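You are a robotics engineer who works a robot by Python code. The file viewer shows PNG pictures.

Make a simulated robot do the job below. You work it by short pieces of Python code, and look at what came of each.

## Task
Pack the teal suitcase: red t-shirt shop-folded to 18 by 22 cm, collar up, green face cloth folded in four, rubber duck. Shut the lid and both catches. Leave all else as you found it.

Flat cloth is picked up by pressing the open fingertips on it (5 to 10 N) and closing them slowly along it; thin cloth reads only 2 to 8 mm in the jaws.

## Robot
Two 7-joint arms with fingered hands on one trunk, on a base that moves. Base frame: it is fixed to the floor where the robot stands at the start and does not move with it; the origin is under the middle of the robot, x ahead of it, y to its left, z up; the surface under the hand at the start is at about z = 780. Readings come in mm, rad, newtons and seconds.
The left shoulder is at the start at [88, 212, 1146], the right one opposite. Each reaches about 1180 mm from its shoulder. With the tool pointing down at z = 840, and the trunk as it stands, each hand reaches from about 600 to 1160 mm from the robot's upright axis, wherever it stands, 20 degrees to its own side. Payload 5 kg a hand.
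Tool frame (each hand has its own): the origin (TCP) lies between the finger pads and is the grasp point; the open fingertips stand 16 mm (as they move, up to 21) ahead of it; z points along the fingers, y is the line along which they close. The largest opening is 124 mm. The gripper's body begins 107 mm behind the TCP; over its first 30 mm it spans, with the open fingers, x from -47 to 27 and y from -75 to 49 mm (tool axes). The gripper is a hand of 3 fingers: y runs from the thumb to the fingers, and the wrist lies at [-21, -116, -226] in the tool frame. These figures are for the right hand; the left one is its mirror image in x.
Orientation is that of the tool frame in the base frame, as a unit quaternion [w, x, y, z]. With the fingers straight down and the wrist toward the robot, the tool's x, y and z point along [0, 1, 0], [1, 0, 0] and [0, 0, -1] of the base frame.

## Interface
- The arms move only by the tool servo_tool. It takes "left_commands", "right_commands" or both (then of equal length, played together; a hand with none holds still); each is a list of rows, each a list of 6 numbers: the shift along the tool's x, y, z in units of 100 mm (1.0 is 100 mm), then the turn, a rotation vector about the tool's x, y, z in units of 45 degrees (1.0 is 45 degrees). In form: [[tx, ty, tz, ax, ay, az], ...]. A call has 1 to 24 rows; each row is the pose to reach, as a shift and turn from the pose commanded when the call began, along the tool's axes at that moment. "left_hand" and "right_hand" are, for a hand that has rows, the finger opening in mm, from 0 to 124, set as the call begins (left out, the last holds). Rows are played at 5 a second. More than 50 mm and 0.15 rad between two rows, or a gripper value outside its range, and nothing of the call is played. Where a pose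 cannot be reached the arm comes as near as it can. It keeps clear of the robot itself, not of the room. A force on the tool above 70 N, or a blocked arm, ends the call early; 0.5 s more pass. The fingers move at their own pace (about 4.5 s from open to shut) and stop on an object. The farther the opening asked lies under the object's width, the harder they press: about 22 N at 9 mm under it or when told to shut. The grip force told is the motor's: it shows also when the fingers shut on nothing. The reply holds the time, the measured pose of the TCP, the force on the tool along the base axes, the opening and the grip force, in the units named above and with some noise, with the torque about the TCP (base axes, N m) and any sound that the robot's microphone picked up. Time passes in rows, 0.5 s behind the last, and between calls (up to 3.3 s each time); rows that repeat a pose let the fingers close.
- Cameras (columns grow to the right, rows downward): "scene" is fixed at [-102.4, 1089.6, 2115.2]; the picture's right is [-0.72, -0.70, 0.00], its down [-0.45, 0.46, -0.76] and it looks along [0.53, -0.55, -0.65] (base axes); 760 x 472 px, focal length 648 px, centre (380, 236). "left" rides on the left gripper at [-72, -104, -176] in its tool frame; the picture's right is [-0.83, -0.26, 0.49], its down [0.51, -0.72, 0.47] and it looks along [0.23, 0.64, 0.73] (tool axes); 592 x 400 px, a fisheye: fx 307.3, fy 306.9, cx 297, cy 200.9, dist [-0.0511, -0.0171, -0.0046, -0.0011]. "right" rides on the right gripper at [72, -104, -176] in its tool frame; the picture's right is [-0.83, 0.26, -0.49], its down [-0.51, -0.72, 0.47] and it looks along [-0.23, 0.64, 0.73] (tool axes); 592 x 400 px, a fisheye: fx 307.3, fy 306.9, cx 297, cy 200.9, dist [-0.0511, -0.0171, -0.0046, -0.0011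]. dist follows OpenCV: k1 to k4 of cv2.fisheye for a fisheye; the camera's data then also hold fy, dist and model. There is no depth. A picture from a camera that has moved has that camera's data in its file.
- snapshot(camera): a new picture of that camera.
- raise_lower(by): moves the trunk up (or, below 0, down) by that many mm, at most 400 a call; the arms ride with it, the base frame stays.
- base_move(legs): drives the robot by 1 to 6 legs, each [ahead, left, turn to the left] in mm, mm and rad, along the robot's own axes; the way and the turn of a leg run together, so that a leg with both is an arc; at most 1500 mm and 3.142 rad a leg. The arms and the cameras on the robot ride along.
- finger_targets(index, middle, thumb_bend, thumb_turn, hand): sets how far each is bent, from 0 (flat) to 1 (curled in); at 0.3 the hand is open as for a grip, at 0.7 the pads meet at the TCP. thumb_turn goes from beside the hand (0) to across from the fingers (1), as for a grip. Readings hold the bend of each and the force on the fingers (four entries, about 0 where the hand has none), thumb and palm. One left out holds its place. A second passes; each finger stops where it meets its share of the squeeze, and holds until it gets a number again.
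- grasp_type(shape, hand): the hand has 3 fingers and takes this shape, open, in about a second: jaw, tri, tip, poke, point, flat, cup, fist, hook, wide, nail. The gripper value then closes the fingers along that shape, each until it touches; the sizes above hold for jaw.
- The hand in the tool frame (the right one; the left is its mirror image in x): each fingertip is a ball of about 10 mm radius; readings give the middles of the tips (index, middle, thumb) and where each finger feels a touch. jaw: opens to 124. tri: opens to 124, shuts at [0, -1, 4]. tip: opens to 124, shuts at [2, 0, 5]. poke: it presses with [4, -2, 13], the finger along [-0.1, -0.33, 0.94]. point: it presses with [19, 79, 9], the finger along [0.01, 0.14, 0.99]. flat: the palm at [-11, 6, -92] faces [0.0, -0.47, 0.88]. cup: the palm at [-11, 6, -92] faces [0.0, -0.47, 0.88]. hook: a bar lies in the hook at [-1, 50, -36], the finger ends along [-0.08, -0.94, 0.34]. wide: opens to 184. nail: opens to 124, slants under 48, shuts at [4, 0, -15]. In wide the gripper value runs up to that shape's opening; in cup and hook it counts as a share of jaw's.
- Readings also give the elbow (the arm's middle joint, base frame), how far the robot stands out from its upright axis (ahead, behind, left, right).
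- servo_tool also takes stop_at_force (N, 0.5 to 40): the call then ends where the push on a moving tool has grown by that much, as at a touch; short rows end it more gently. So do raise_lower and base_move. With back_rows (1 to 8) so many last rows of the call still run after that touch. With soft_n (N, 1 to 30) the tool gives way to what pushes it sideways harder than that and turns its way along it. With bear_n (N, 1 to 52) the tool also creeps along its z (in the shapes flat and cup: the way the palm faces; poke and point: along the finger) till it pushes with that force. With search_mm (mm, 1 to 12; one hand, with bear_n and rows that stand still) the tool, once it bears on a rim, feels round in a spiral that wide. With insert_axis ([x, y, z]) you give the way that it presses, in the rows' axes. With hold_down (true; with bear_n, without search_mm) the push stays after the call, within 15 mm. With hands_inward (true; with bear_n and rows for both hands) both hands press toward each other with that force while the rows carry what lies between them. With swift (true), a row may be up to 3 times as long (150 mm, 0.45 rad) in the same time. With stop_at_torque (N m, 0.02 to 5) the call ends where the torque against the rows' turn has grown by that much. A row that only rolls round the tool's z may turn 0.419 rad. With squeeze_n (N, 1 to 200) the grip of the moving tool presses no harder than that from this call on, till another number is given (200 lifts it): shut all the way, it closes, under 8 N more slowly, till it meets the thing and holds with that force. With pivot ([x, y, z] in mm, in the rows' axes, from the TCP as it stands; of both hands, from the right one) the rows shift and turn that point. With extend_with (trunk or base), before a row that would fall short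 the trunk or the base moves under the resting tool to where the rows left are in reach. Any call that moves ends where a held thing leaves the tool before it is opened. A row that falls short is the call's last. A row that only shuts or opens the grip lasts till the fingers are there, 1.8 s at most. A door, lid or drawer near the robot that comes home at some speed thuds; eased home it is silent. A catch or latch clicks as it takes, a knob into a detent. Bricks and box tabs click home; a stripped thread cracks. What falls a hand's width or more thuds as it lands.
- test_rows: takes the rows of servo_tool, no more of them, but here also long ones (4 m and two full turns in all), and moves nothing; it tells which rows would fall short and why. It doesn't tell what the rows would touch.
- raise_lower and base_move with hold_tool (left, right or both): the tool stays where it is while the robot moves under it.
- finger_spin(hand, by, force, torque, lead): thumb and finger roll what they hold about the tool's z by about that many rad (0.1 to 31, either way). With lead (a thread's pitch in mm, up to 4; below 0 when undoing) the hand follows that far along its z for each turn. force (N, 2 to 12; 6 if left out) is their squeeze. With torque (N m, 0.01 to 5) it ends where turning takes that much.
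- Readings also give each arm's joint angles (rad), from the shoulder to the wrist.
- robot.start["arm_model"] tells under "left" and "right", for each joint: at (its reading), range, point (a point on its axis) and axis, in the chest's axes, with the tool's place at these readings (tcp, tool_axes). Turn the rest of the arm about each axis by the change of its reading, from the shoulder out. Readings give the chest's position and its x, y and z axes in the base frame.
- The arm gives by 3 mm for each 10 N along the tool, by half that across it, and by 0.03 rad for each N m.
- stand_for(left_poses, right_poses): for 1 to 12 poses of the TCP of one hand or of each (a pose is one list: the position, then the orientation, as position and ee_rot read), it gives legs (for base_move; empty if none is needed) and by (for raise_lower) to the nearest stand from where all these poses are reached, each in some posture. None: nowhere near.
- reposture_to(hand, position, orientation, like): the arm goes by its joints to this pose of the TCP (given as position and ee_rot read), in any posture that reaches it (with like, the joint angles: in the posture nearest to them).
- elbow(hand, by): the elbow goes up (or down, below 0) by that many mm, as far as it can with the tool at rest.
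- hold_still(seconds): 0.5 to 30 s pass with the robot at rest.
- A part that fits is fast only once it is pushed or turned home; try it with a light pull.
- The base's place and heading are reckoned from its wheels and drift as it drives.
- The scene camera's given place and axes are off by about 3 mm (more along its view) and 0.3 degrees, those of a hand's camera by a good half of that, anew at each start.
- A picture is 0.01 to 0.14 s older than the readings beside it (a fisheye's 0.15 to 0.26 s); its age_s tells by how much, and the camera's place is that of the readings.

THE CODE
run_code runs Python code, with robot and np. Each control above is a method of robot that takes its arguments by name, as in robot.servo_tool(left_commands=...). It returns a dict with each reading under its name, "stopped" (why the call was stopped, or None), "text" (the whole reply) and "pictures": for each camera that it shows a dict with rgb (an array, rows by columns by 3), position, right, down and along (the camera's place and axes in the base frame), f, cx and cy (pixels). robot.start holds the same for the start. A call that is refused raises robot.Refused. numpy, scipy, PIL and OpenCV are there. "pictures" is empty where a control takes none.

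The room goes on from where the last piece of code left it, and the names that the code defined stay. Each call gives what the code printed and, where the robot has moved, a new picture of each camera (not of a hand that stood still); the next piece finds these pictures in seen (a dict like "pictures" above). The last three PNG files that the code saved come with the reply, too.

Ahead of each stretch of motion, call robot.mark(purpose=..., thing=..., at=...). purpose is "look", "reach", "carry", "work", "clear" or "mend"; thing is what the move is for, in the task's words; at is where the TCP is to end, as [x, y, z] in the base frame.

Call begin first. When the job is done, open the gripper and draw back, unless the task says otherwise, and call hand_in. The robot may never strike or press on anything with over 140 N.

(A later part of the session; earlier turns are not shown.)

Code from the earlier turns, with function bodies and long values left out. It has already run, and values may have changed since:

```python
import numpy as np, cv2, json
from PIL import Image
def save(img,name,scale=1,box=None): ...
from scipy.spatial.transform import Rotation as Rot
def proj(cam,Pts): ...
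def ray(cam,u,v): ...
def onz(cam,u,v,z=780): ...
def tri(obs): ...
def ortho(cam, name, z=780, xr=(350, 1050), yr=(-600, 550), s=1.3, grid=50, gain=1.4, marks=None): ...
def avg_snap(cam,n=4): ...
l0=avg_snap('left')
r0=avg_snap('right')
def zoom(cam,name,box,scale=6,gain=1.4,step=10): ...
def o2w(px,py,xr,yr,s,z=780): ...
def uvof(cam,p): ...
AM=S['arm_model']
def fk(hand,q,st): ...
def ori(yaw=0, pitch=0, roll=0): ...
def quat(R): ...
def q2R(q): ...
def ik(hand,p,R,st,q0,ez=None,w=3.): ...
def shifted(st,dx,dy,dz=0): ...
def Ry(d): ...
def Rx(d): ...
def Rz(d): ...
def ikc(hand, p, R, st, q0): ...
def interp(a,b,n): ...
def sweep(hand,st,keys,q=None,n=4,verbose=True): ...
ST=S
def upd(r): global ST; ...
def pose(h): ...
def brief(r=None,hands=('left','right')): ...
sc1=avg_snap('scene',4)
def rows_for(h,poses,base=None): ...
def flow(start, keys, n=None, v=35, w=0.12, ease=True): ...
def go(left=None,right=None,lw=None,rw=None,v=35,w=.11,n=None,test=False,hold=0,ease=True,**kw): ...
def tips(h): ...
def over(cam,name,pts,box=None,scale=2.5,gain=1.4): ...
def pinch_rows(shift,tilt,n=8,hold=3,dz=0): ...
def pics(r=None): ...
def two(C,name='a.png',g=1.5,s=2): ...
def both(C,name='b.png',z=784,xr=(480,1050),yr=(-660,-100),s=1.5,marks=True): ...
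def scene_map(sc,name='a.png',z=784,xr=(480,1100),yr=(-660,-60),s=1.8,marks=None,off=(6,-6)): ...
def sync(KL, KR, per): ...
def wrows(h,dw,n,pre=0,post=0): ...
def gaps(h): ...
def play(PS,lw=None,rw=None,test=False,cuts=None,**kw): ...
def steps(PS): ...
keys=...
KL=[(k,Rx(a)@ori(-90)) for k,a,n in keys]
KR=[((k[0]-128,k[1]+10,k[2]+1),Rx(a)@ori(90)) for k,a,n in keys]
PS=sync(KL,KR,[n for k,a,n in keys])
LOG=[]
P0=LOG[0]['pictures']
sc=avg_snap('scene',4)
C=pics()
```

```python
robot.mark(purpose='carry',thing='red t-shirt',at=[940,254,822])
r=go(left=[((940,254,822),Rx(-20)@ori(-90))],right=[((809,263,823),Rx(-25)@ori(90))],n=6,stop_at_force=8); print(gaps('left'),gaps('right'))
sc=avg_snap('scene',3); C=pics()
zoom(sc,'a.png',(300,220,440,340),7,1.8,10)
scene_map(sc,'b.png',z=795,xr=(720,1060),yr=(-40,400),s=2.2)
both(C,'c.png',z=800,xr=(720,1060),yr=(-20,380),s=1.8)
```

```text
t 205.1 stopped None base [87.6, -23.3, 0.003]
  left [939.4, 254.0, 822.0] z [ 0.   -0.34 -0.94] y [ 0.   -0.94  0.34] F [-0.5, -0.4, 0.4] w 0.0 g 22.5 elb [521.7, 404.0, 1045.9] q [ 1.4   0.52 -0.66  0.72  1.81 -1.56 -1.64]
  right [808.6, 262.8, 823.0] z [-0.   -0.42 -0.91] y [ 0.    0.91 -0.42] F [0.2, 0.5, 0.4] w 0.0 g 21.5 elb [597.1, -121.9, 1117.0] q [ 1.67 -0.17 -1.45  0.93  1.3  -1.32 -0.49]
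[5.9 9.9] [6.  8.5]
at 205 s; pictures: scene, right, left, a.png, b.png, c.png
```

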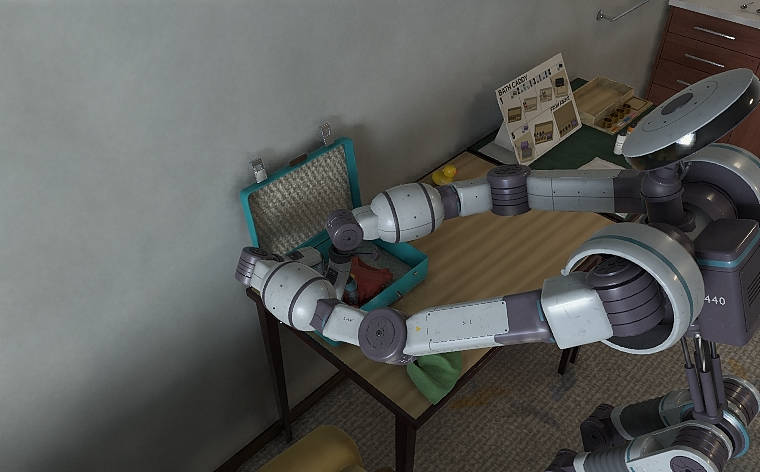

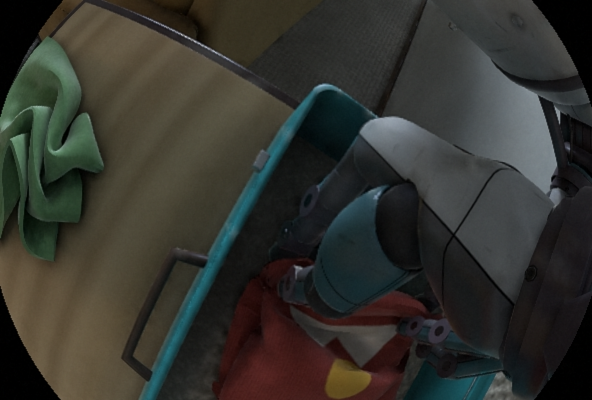

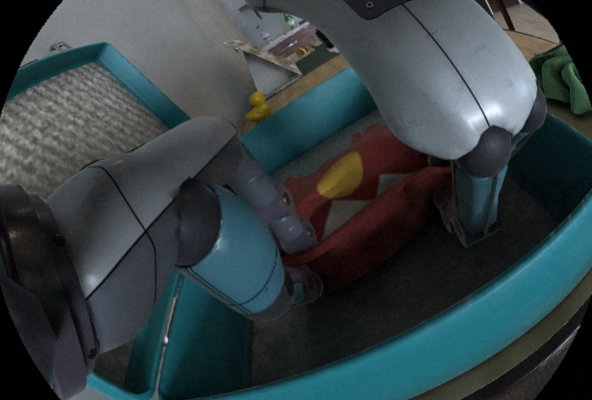

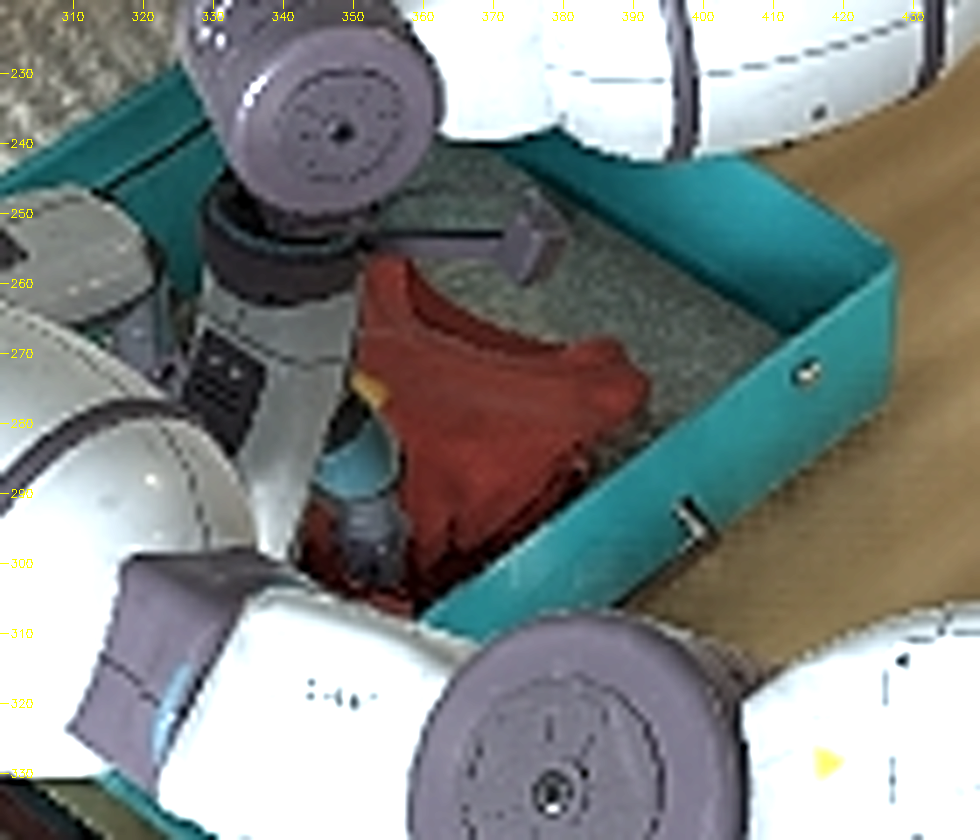

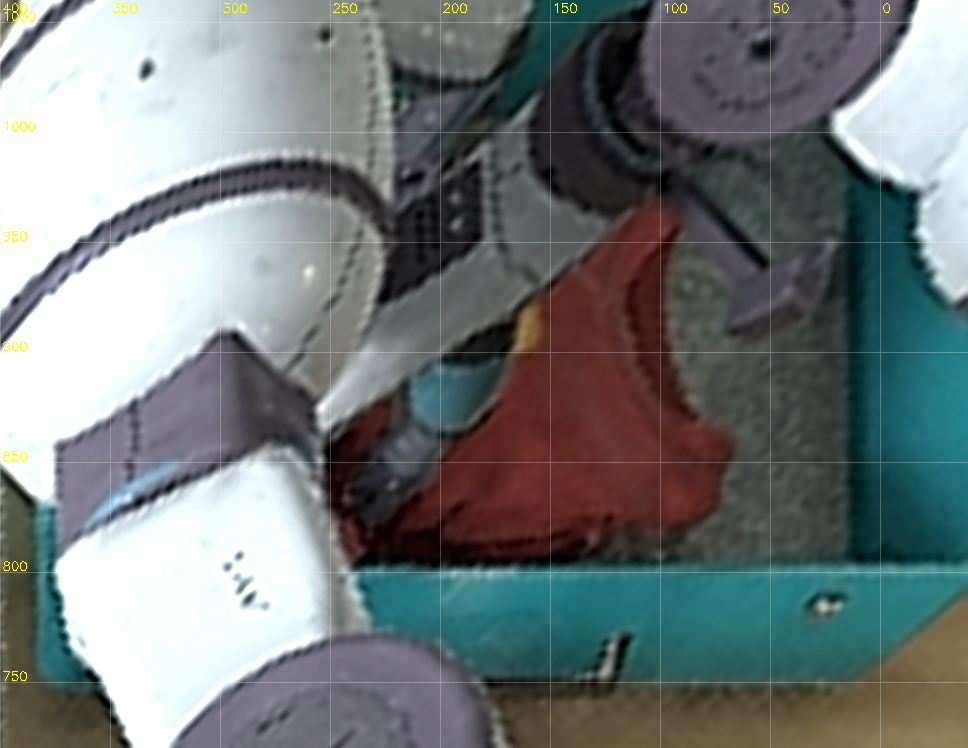

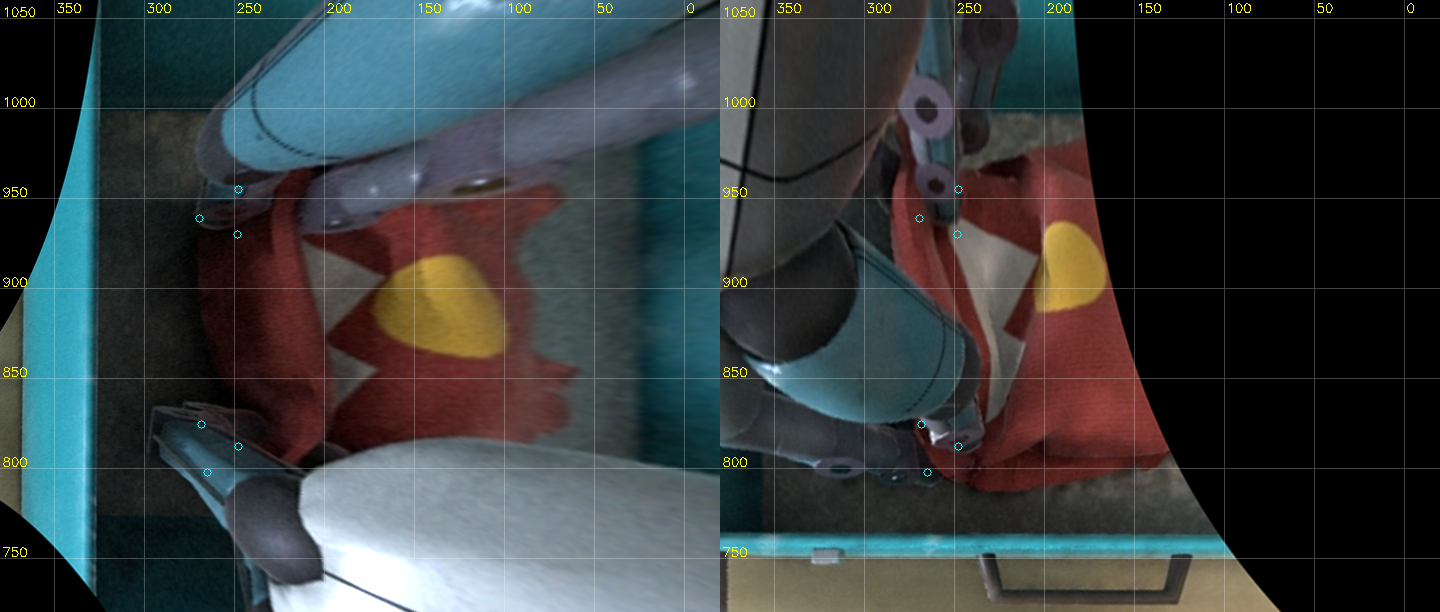

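```python
robot.mark(purpose='clear',thing='red t-shirt',at=[930,290,960])
KL=[((939,272,817),Rx(-6)@ori(-90)),((939,279,850),Rx(0)@ori(-90)),((935,295,905),Rx(0)@ori(-88)),((925,320,965),Rx(0)@ori(-85))]
KR=[((809,279,818),Rx(-6)@ori(90)),((809,284,851),Rx(0)@ori(90)),((805,270,905),Rx(0)@ori(88)),((790,200,965),Rx(0)@ori(85))]
PS=sync(KL,KR,[10,3,3,4]); steps(PS)
t=play(PS,test=True)
if t.startswith('every'):
    r=play(PS,lw=50,rw=50)
    sc=avg_snap('scene',3); C=pics()
    zoom(sc,'a.png',(280,220,440,350),6,1.8,10)
    both(C,'c.png',z=800,xr=(720,1060),yr=(-20,380),s=1.8,marks=False)
```

```text
left 20 max step 21 mm 0.035 rad
right 20 max step 28 mm 0.035 rad
20 every row is in reach
left fingertips at the last pose, as now bent (base frame): [[916.0, 315.0, 960.0], [940.0, 316.0, 960.0], [924.0, 338.0, 961.0]]
right fingertips at the last pose, as now bent (base frame): [[779.0, 206.0, 960.0], [807.0, 207.0, 960.0], [793.0, 185.0, 961.0]]
t 210.4 stopped None base [87.6, -23.3, 0.003]
  left [925.1, 319.0, 965.0] z [-0.   -0.01 -1.  ] y [ 0.08 -1.    0.01] F [-0.6, 0.4, 0.0] w 50.4 g 0.1 elb [502.9, 478.2, 1110.9] q [ 1.52  0.7  -0.75  1.09  1.64 -1.61 -1.24]
  right [790.1, 200.7, 964.3] z [ 0.01 -0.   -1.  ] y [ 0.08  1.   -0.  ] F [-0.2, 0.0, -0.3] w 49.0 g 0.1 elb [613.0, -315.2, 1141.9] q [ 1.72  0.24 -1.34  1.5   1.47 -1.08 -0.32]
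at 210 s; pictures: scene, right, left, a.png, c.png
```

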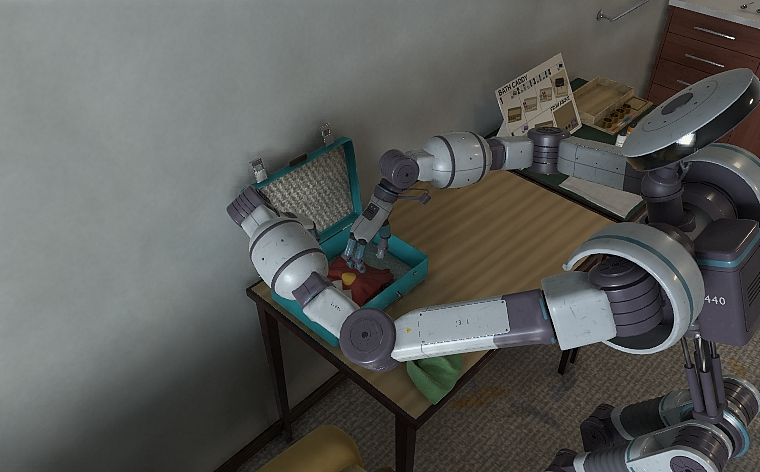

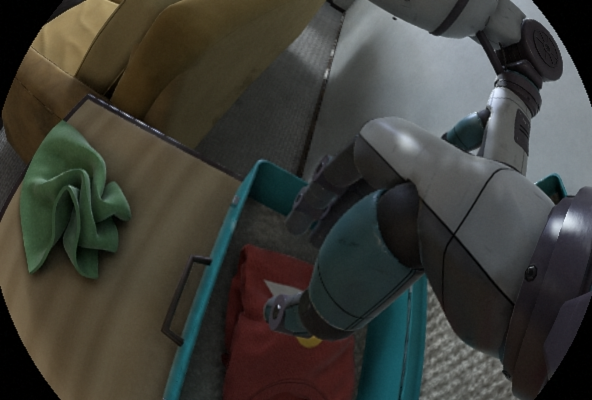

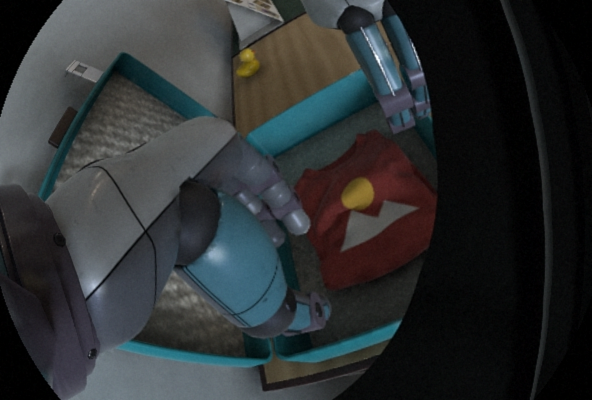

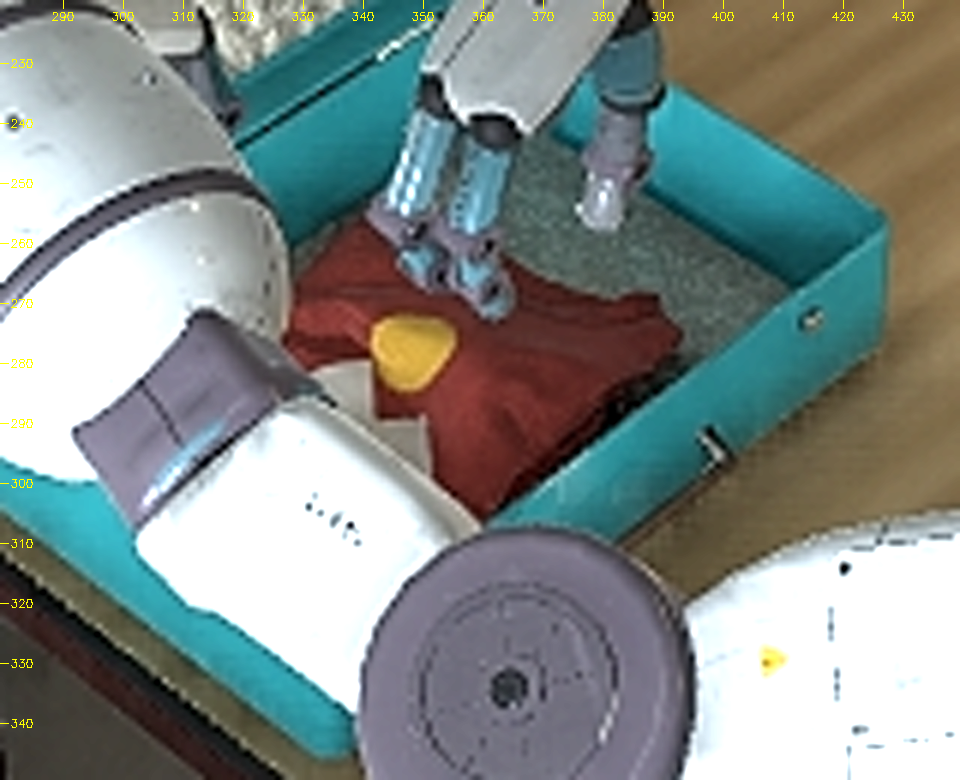

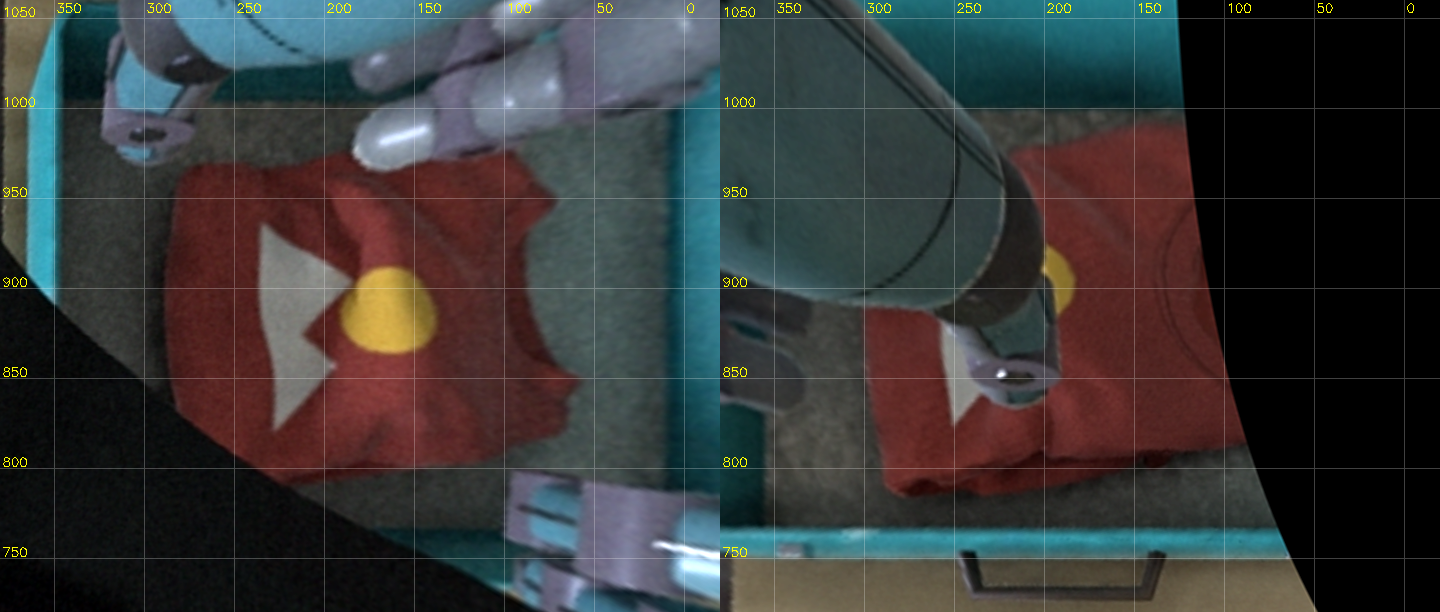

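```python
CR=avg_snap('right',4); CS=dict(C); 
zoom(CR,'a.png',(5,105,150,295),5,2.0,20)
ortho(CR,'b.png',z=784,xr=(420,690),yr=(70,370),s=3,gain=2.0)
zoom(sc1,'c.png',(385,312,475,412),9,1.6,10)
print(CR['position'])
```

```text
[ 707.7  102.8 1139.9]
at 210 s; pictures: a.png, b.png, c.png
```

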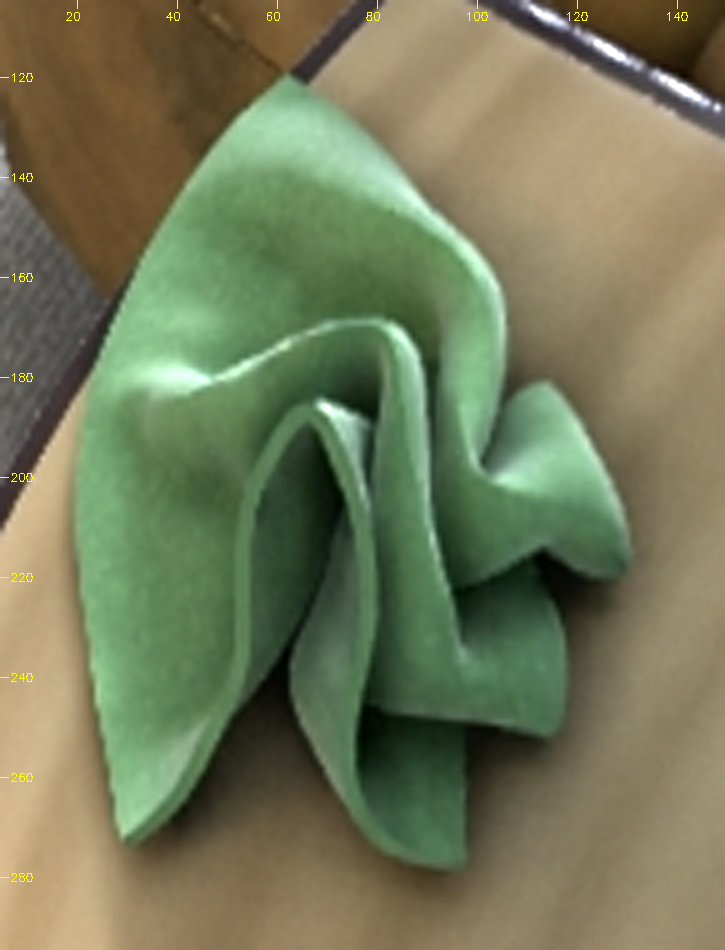

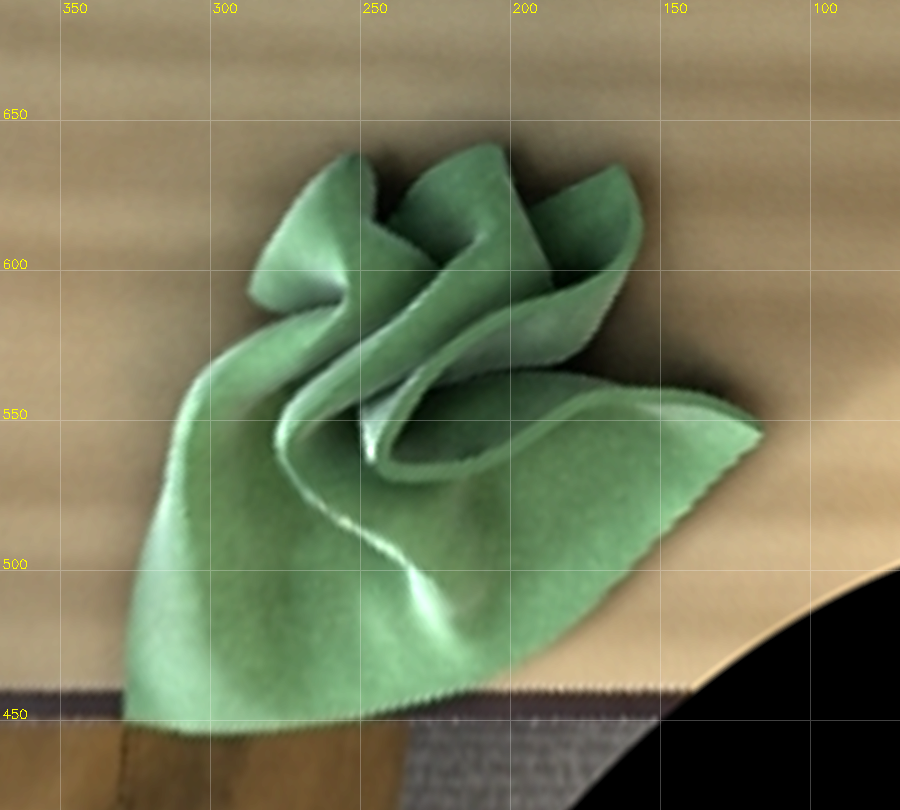

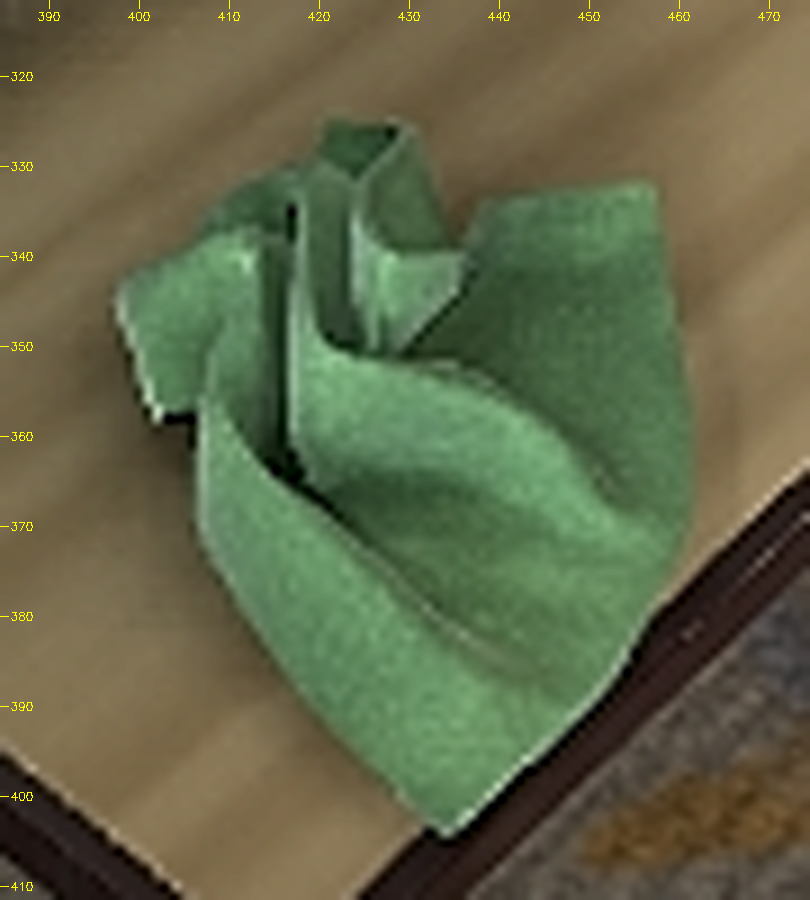

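```python
Image.fromarray(np.hstack([l0['rgb'],r0['rgb']])).save('a.png')
print(l0['position'],r0['position'],sc1['position'])
print('A',tri([(CR,29.5,273),(sc1,457.3,331.8)]))
print('B',tri([(CR,63,119.5),(sc1,434.3,404.3)]))
print('C',tri([(CR,97.3,278),(sc1,420.7,324.7)]))
print('D',tri([(CR,114,181),(sc1,402,358.5)]))
# side edge from A: curve in right view vs curve in scene view
er=np.array([(30,273),(36,270),(42,263),(47,255),(52,246),(54,236),(54,222),(55,208),(59,197),(64,189),(68,187),(73,195),(77,207),(79,222),(77,240),(76,255),(78,268),(85,275),(97,278)])
im=zoom(sc1,None,(385,312,475,412),9,1.6,10)
for i,(u,v) in enumerate(er):
    pts=[proj(sc1,np.array(onz(CR,u,v,z))[None])[0] for z in (782,792,802,812,822,832,842)]
    pts=[(int((p[0]-385+.5)*9),int((p[1]-312+.5)*9)) for p in pts]
    if i%2==0:
        for a,b in zip(pts[:-1],pts[1:]): cv2.line(im,a,b,(255,0,0),1)
        for a in pts: cv2.circle(im,a,2,(255,255,0),-1)
        cv2.putText(im,str(i),pts[0],0,.5,(255,255,255),1)
Image.fromarray(im).save('b.png')
print(ST['stands out'],ST['chest position'],ST['trunk travel left (down, up)'])
```

```text
[ 617.2  237.3 1144.4] [ 533.9 -196.2 1137.9] [-102.4 1089.6 2115.2]
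A (array([553.7, 114.8, 800.1]), array([0.3, 0.3]))
B (array([454.3, 326.1, 788.2]), array([0.9, 0.9]))
C (array([639.7, 161.7, 799.3]), array([1.7, 1.7]))
D (array([598.4, 281.1, 797.6]), array([1.9, 1.9]))
[900.0, 260.0, 610.0, 370.0] [137.7, -25.3, 1274.8] [-459.0, 105.0]
at 210 s; pictures: a.png, b.png
```

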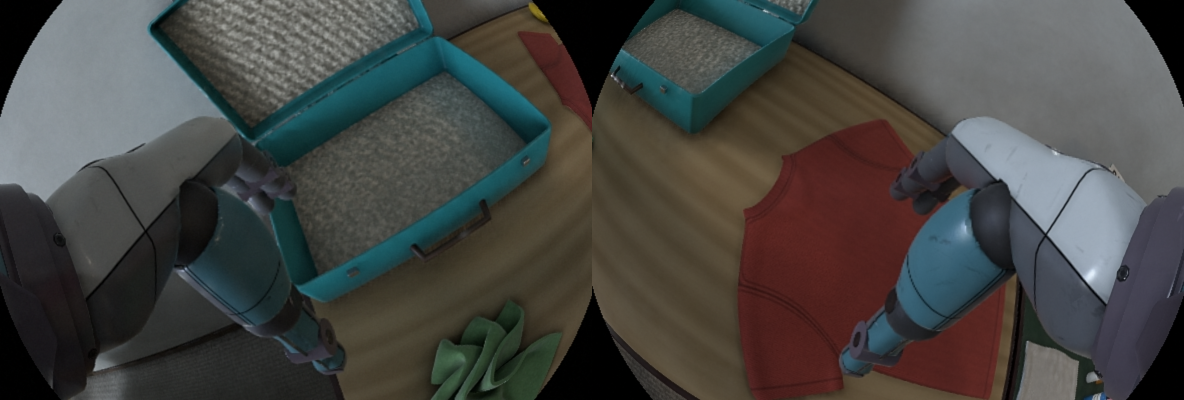

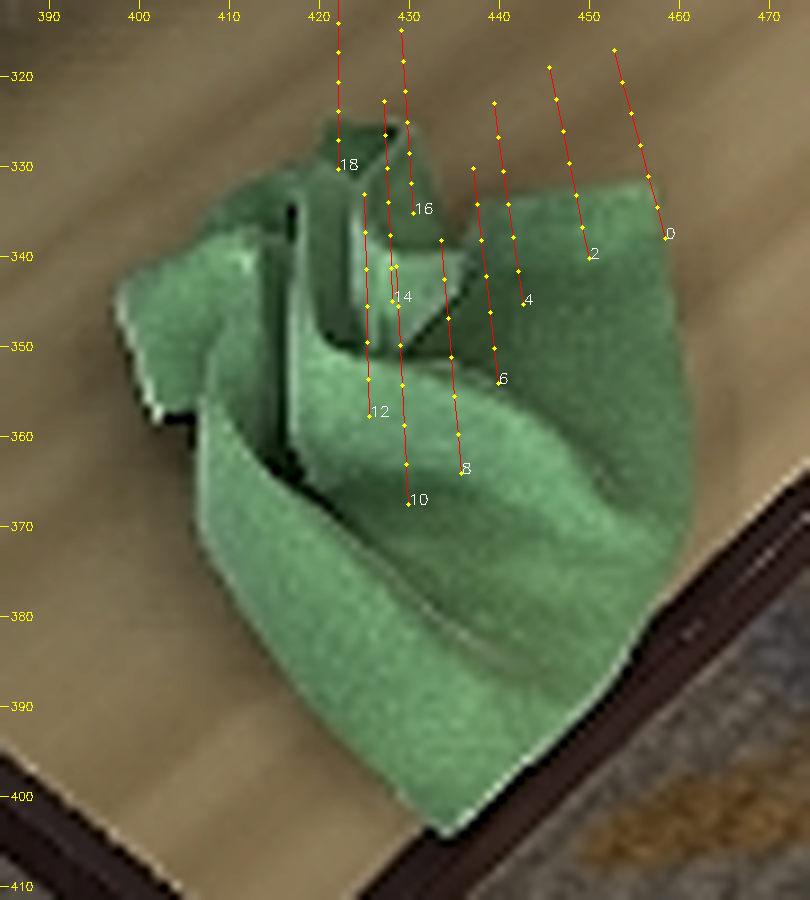

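```python
zoom(l0,'a.png',(420,285,580,400),6,2.2,10)
ortho(l0,'b.png',z=800,xr=(420,690),yr=(70,370),s=3,gain=2.2)
for i,z in((0,798),(2,803),(4,813),(6,828),(8,835),(10,835)):
    print(i,np.round(onz(CR,*er[i],z)))
# AB edge
ab=np.array([(29,272),(26,255),(23,235),(21,215),(20,200),(22,183),(28,167),(36,150),(46,134),(55,125),(63,119.5)])
im=zoom(sc1,None,(385,312,475,412),9,1.6,10)
for i,(u,v) in enumerate(ab):
    pts=[proj(sc1,np.array(onz(CR,u,v,z))[None])[0] for z in (782,792,802,812)]
    pts=[(int((p[0]-385+.5)*9),int((p[1]-312+.5)*9)) for p in pts]
    for a,b in zip(pts[:-1],pts[1:]): cv2.line(im,a,b,(255,0,0),1)
    for a in pts: cv2.circle(im,a,2,(255,255,0),-1)
    cv2.putText(im,str(i),pts[0],0,.5,(255,255,255),1)
    print(i,np.round(onz(CR,u,v,785)),np.round(onz(CR,u,v,795)))
Image.fromarray(im).save('c.png')
```

```text
0 [554. 116. 798.]
2 [567. 136. 803.]
4 [573. 160. 813.]
6 [567. 181. 828.]
8 [559. 207. 835.]
10 [562. 224. 835.]
0 [546. 116. 785.] [550. 116. 795.]
1 [531. 132. 785.] [536. 131. 795.]
2 [512. 151. 785.] [518. 149. 795.]
3 [493. 170. 785.] [499. 168. 795.]
4 [478. 186. 785.] [484. 184. 795.]
5 [464. 207. 785.] [471. 204. 795.]
6 [456. 232. 785.] [463. 228. 795.]
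7 [449. 261. 785.] [456. 256. 795.]
8 [445. 292. 785.] [452. 286. 795.]
9 [447. 313. 785.] [455. 307. 795.]
10 [453. 329. 785.] [460. 322. 795.]
at 210 s; pictures: a.png, b.png, c.png
```

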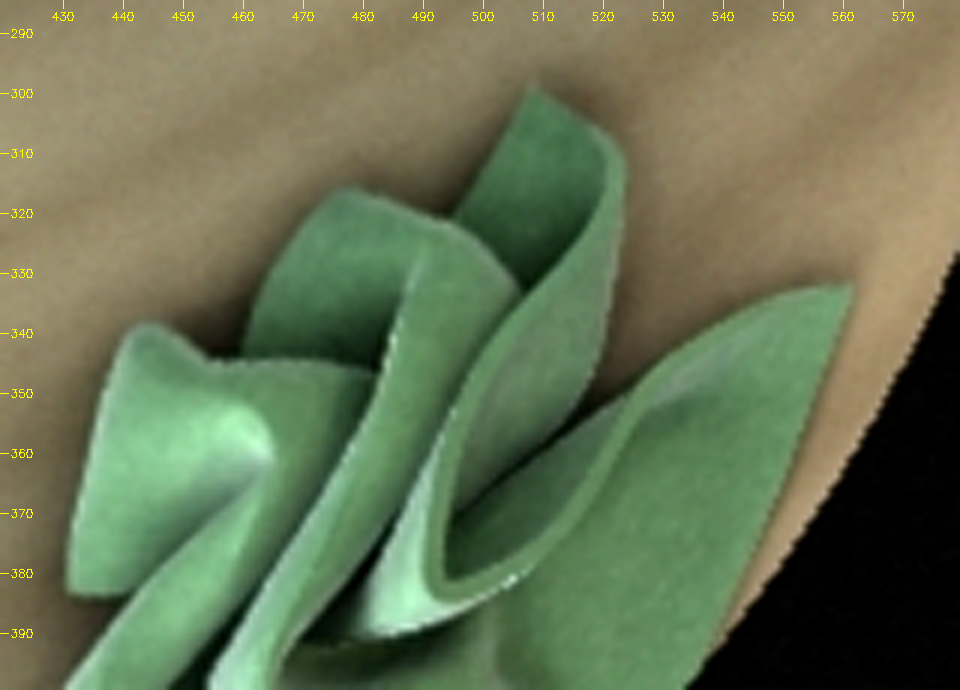

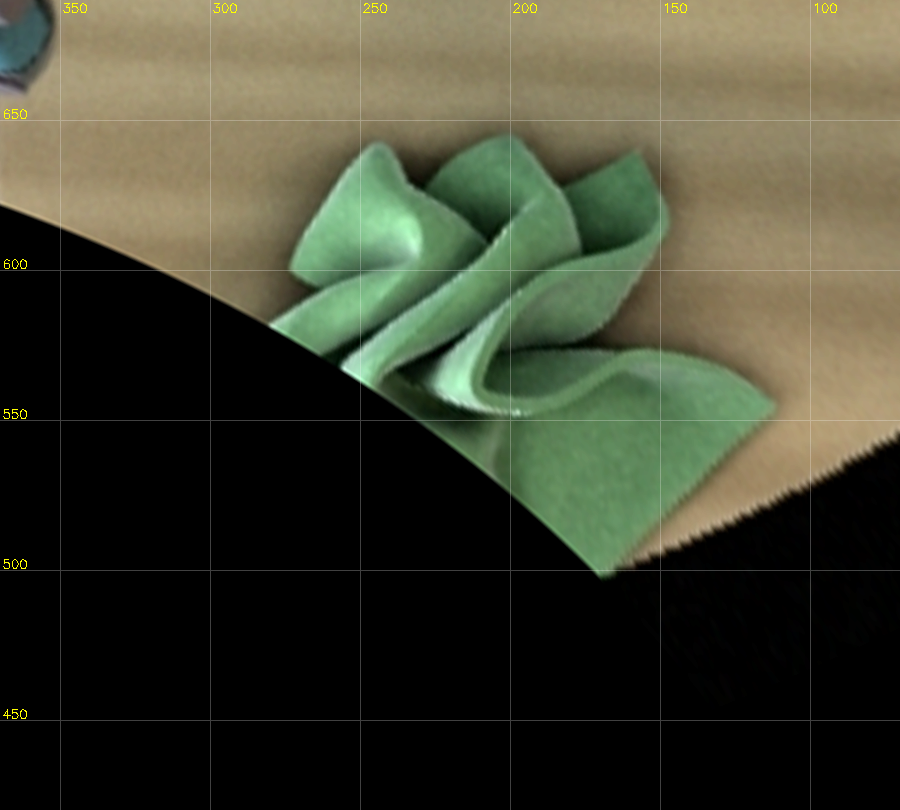

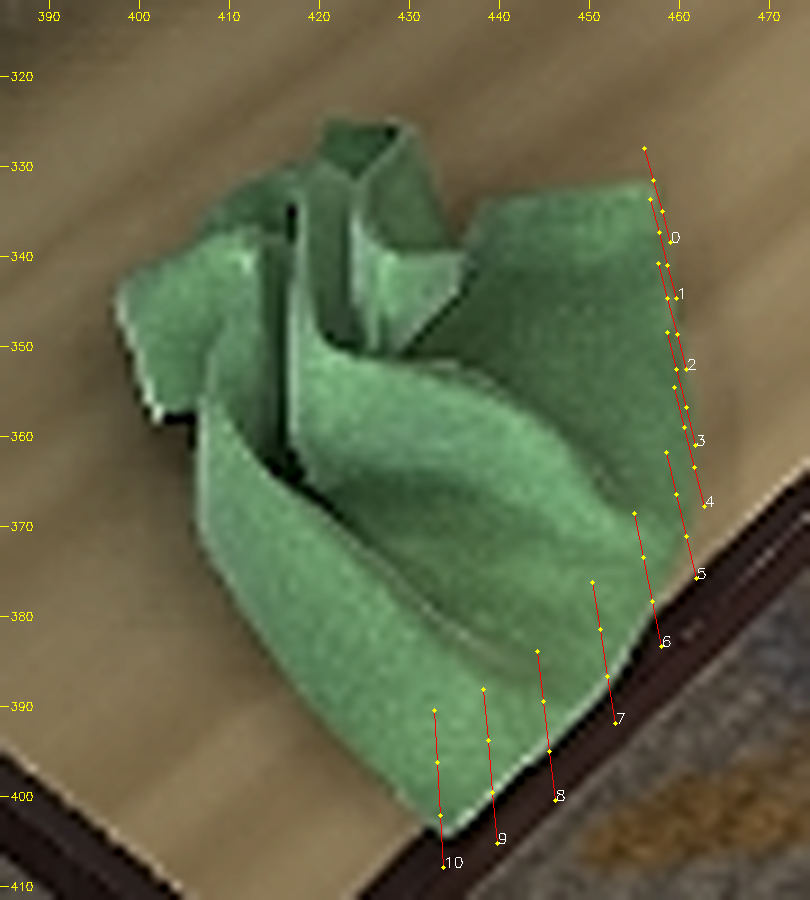

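```python
print(np.round(AM['left']['range'],2).tolist()); print(np.round(AM['right']['range'],2).tolist())
def trial(hand,st,keys,n=4):
    q=np.array(st[hand+'_joint angles']); p,R,_=fk(hand,q,st); cur=(p,R); rng=np.array(AM[hand]['range']); out=[]
    for k in keys:
        worst=0
        for p,R in interp(cur,k,n):
            q,e,a,el=ikc(hand,p,R,st,q); worst=max(worst,e+5*a)
        cur=k; m=np.minimum(q-rng[:,0],rng[:,1]-q); out.append('%.0f/%.2fj%d'%(worst,m.min(),m.argmin()+1))
    return ' '.join(out)
kl=[((497,290,880),ori(-8)),((497,290,797),ori(-8,2)),((560,250,1000),ori(-8)),((880,-80,1000),ori(-5)),((690,-80,800),ori(-5)),((745,-95,797),ori(-20))]
kr=[((560,146,880),ori(125)),((560,146,798),ori(125,2)),((600,70,1040),ori(100)),((880,-262,1030),ori(80)),((650,-262,802),ori(80)),((745,-255,797),ori(20)),((700,-175,797),ori(90)),((880,150,860),ori(90,40))]
for bx,by in((-40,-23),(-80,-23),(-120,-23),(-160,-23),(-80,-100),(-120,50),(-40,-120)):
    s=shifted(ST,bx-87.6,by+23.3)
    print(bx,by,'L',trial('left',s,kl)); print('        R',trial('right',s,kr))
```

```text
[[-1.15, 2.97], [-0.4, 2.57], [-2.57, 2.57], [0.03, 2.51], [-2.86, 2.86], [-2.01, 2.01], [-3.0, 3.0]]
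[[-1.15, 2.97], [-0.4, 2.57], [-2.57, 2.57], [0.03, 2.51], [-2.86, 2.86], [-2.01, 2.01], [-3.0, 3.0]]
-40 -23 L 0/0.15j4 0/0.24j4 0/0.19j4 0/0.55j6 0/0.55j6 0/0.74j2
        R 0/0.69j2 0/0.68j2 0/0.75j6 0/0.57j6 0/0.88j4 0/0.83j4 0/0.83j6 16/0.13j4
-80 -23 L 0/0.24j4 0/0.32j4 0/0.29j4 0/0.52j2 0/0.60j6 0/0.69j2
        R 0/0.66j2 0/0.64j2 0/0.72j6 0/0.53j6 0/0.96j6 0/0.95j4 0/0.79j6 56/0.12j4
-120 -23 L 0/0.32j4 0/0.40j4 0/0.39j4 0/0.46j2 0/0.65j6 0/0.64j2
        R 0/0.61j2 0/0.59j2 0/0.70j6 21/0.13j4 0/0.91j6 0/1.08j4 0/0.75j6 96/0.12j4
-160 -23 L 0/0.42j4 0/0.49j4 0/0.49j4 0/0.37j2 0/0.63j2 0/0.58j2
        R 0/0.56j2 0/0.53j2 0/0.67j6 63/0.12j4 6/0.88j6 0/1.09j2 0/0.73j6 136/0.12j4
-80 -100 L 0/0.31j4 0/0.39j4 0/0.35j4 0/0.64j6 0/0.66j6 0/0.83j2
        R 0/0.51j2 0/0.49j2 0/0.71j2 0/0.58j6 0/0.96j4 0/0.93j4 0/0.82j6 72/0.12j4
-120 50 L 0/0.28j4 0/0.36j4 0/0.37j4 0/0.32j2 0/0.54j2 0/0.51j2
        R 0/0.62j6 0/0.68j6 0/0.67j6 36/0.13j4 0/0.87j6 0/1.12j4 0/0.72j6 86/0.12j4
-40 -120 L 0/0.25j4 0/0.33j4 0/0.27j4 0/0.61j6 0/0.65j6 0/0.85j4
        R 0/0.50j2 0/0.49j2 0/0.71j2 0/0.63j6 0/0.83j4 0/0.81j4 0/0.86j6 38/0.13j4
at 210 s; pictures: none, as the robot has not moved
```

```python
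s=shifted(ST,-60-87.6,0)
sweep('left',s,kl); sweep('right',s,kr[:-1])
for z in (450,600,750,900):
    print(z,[np.round(onz(sc1,u,v,z)) for u,v in ((325,426),(360,445),(392,468),(270,468))])
print(robot.stand_for(left_poses=[list(map(float,p))+list(map(float,quat(R))) for p,R in kl],right_poses=[list(map(float,p))+list(map(float,quat(R))) for p,R in kr[:6]])['text'])
Image.fromarray(np.clip(CR['rgb']*1.8,0,255).astype(np.uint8)).resize((1184,800)).save('a.png')
```

```text
left [497 290 880] [ 0.62  1.26 -0.47  2.32  0.71 -1.11  0.81] err 0 marg 0.19 j4 elbow [  68.  637. 1112.]
   left [497 290 797] [ 0.51  1.19 -0.52  2.24  0.51 -0.98  0.83] err 0 marg 0.28 j4 elbow [  52.  624. 1074.]
   left [ 560  250 1000] [ 1.01  1.06 -0.5   2.27  0.88 -1.46  0.72] err 0 marg 0.24 j4 elbow [ 168.  596. 1074.]
   left [ 880  -80 1000] [ 1.58  0.15 -0.89  1.22  0.52 -1.42  0.66] err 0 marg 0.55 j2 elbow [ 451.  232. 1089.]
   left [690 -80 800] [ 1.18  0.33 -1.02  1.7   0.29 -1.43  0.93] err 0 marg 0.58 j6 elbow [336. 314. 940.]
   left [745 -95 797] [ 1.27  0.31 -1.03  1.52  0.48 -1.21  0.63] err 0 marg 0.71 j2 elbow [364. 304. 968.]
   right [560 146 880] [ 1.6   0.27 -1.35  1.51  1.73 -1.3  -1.06] err 0 marg 0.68 j2 elbow [ 444. -331. 1087.]
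   right [560 146 798] [ 1.5   0.26 -1.37  1.42  1.71 -1.24 -1.18] err 0 marg 0.66 j2 elbow [ 426. -325. 1046.]
   right [ 600   70 1040] [ 1.75  0.47 -1.23  1.7   1.72 -1.27 -0.59] err 0 marg 0.74 j6 elbow [ 440. -422. 1166.]
   right [ 880 -262 1030] [ 1.84  0.49 -1.14  0.74  1.81 -1.46 -1.2 ] err 0 marg 0.55 j6 elbow [ 443. -433. 1212.]
   right [ 650 -262  802] [ 1.39  0.93 -1.19  1.58  1.74 -1.02 -0.97] err 0 marg 0.94 j4 elbow [ 273. -600. 1096.]
   right [ 745 -255  797] [ 1.33  0.85 -1.13  1.63  0.87 -0.91  0.45] err 0 marg 0.89 j4 elbow [ 286. -573. 1065.]
   right [ 700 -175  797] [ 1.39  0.68 -1.1   1.38  1.67 -1.2  -1.09] err 0 marg 0.81 j6 elbow [ 339. -513. 1054.]
450 [array([778., 413., 450.]), array([659., 385., 450.]), array([543., 374., 450.]), array([788., 611., 450.])]
600 [array([699., 474., 600.]), array([590., 449., 600.]), array([485., 438., 600.]), array([708., 654., 600.])]
750 [array([619., 535., 750.]), array([522., 512., 750.]), array([427., 503., 750.]), array([628., 697., 750.])]
900 [array([540., 596., 900.]), array([453., 576., 900.]), array([369., 567., 900.]), array([548., 740., 900.])]
legs: [[75.0, -75.0, 0.0]]
by: 100.0
at 210 s; pictures: scene, a.png
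```

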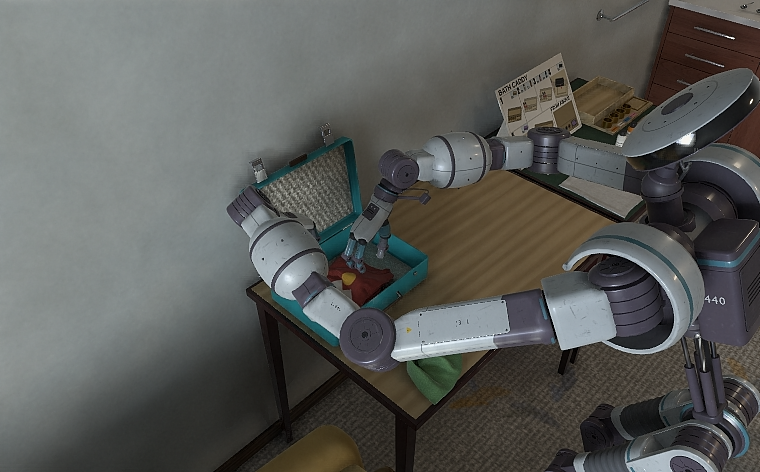

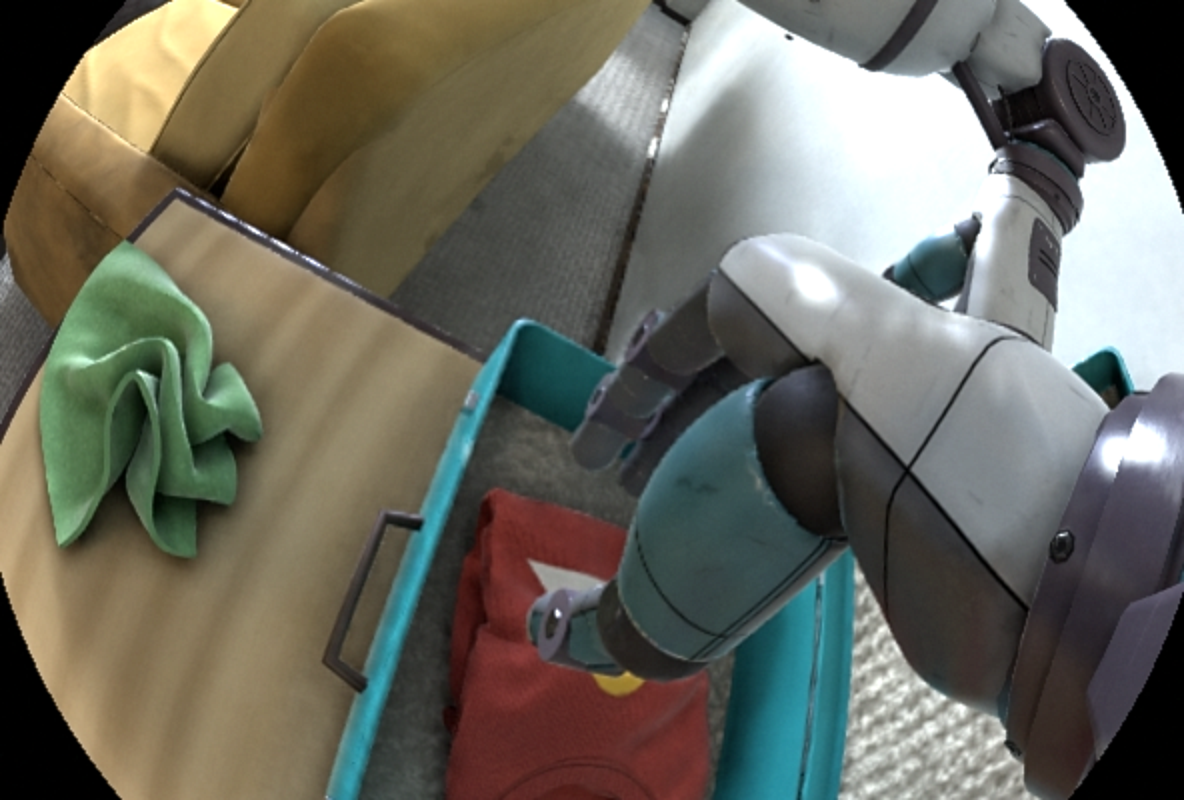

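```python
robot.mark(purpose='reach',thing='green face cloth',at=[497,288,870])
r=upd(robot.base_move(legs=[[-150,0,0]])); brief(r)
KL=[((620,310,945),ori(-48)),((497,288,872),ori(-8,2))]
KR=[((600,165,930),ori(105)),((560,140,872),ori(125,2))]
PS=sync(KL,KR,[7,7]); steps(PS); t=play(PS,test=True)
if t.startswith('every'):
    r=play(PS,lw=42,rw=42); C=pics()
    both(C,'c.png',z=788,xr=(420,690),yr=(70,370),s=2.4)
```

```text
t 212.4 stopped None base [-61.1, -23.3, 0.003]
  left [776.9, 319.8, 964.6] z [-0.   -0.01 -1.  ] y [ 0.08 -1.    0.01] F [0.1, 0.8, 0.1] w 50.4 g 0.0 elb [354.9, 478.2, 1111.1] q [ 1.52  0.7  -0.75  1.09  1.64 -1.61 -1.24]
  right [642.4, 201.2, 963.8] z [ 0.01 -0.   -1.  ] y [ 0.08  1.   -0.  ] F [0.1, -0.1, -0.3] w 49.0 g 0.0 elb [465.0, -314.2, 1142.1] q [ 1.72  0.24 -1.34  1.5   1.46 -1.08 -0.32]
left 14 max step 25 mm 0.100 rad
right 14 max step 12 mm 0.050 rad
14 every row is in reach
left fingertips at the last pose, as now bent (base frame): [[529.0, 276.0, 868.0], [534.0, 300.0, 868.0], [461.0, 294.0, 867.0]]
right fingertips at the last pose, as now bent (base frame): [[533.0, 165.0, 869.0], [551.0, 178.0, 869.0], [580.0, 111.0, 867.0]]
t 215.8 stopped None base [-61.2, -23.3, 0.003]
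  left [496.7, 288.8, 872.2] z [ 0.04 -0.   -1.  ] y [ 0.99 -0.14  0.04] F [0.0, 1.0, 0.8] w 42.4 g 0.1 elb [70.3, 643.9, 1137.2] q [ 0.69  1.31 -0.61  2.33  0.64 -1.03  0.9 ]
  right [559.7, 140.2, 872.7] z [-0.02  0.03 -1.  ] y [-0.57  0.82  0.03] F [-0.3, 0.0, 0.1] w 42.6 g 0.1 elb [438.0, -339.0, 1078.9] q [ 1.57  0.29 -1.34  1.5   1.74 -1.3  -1.09]
at 216 s; pictures: scene, right, left, c.png
```

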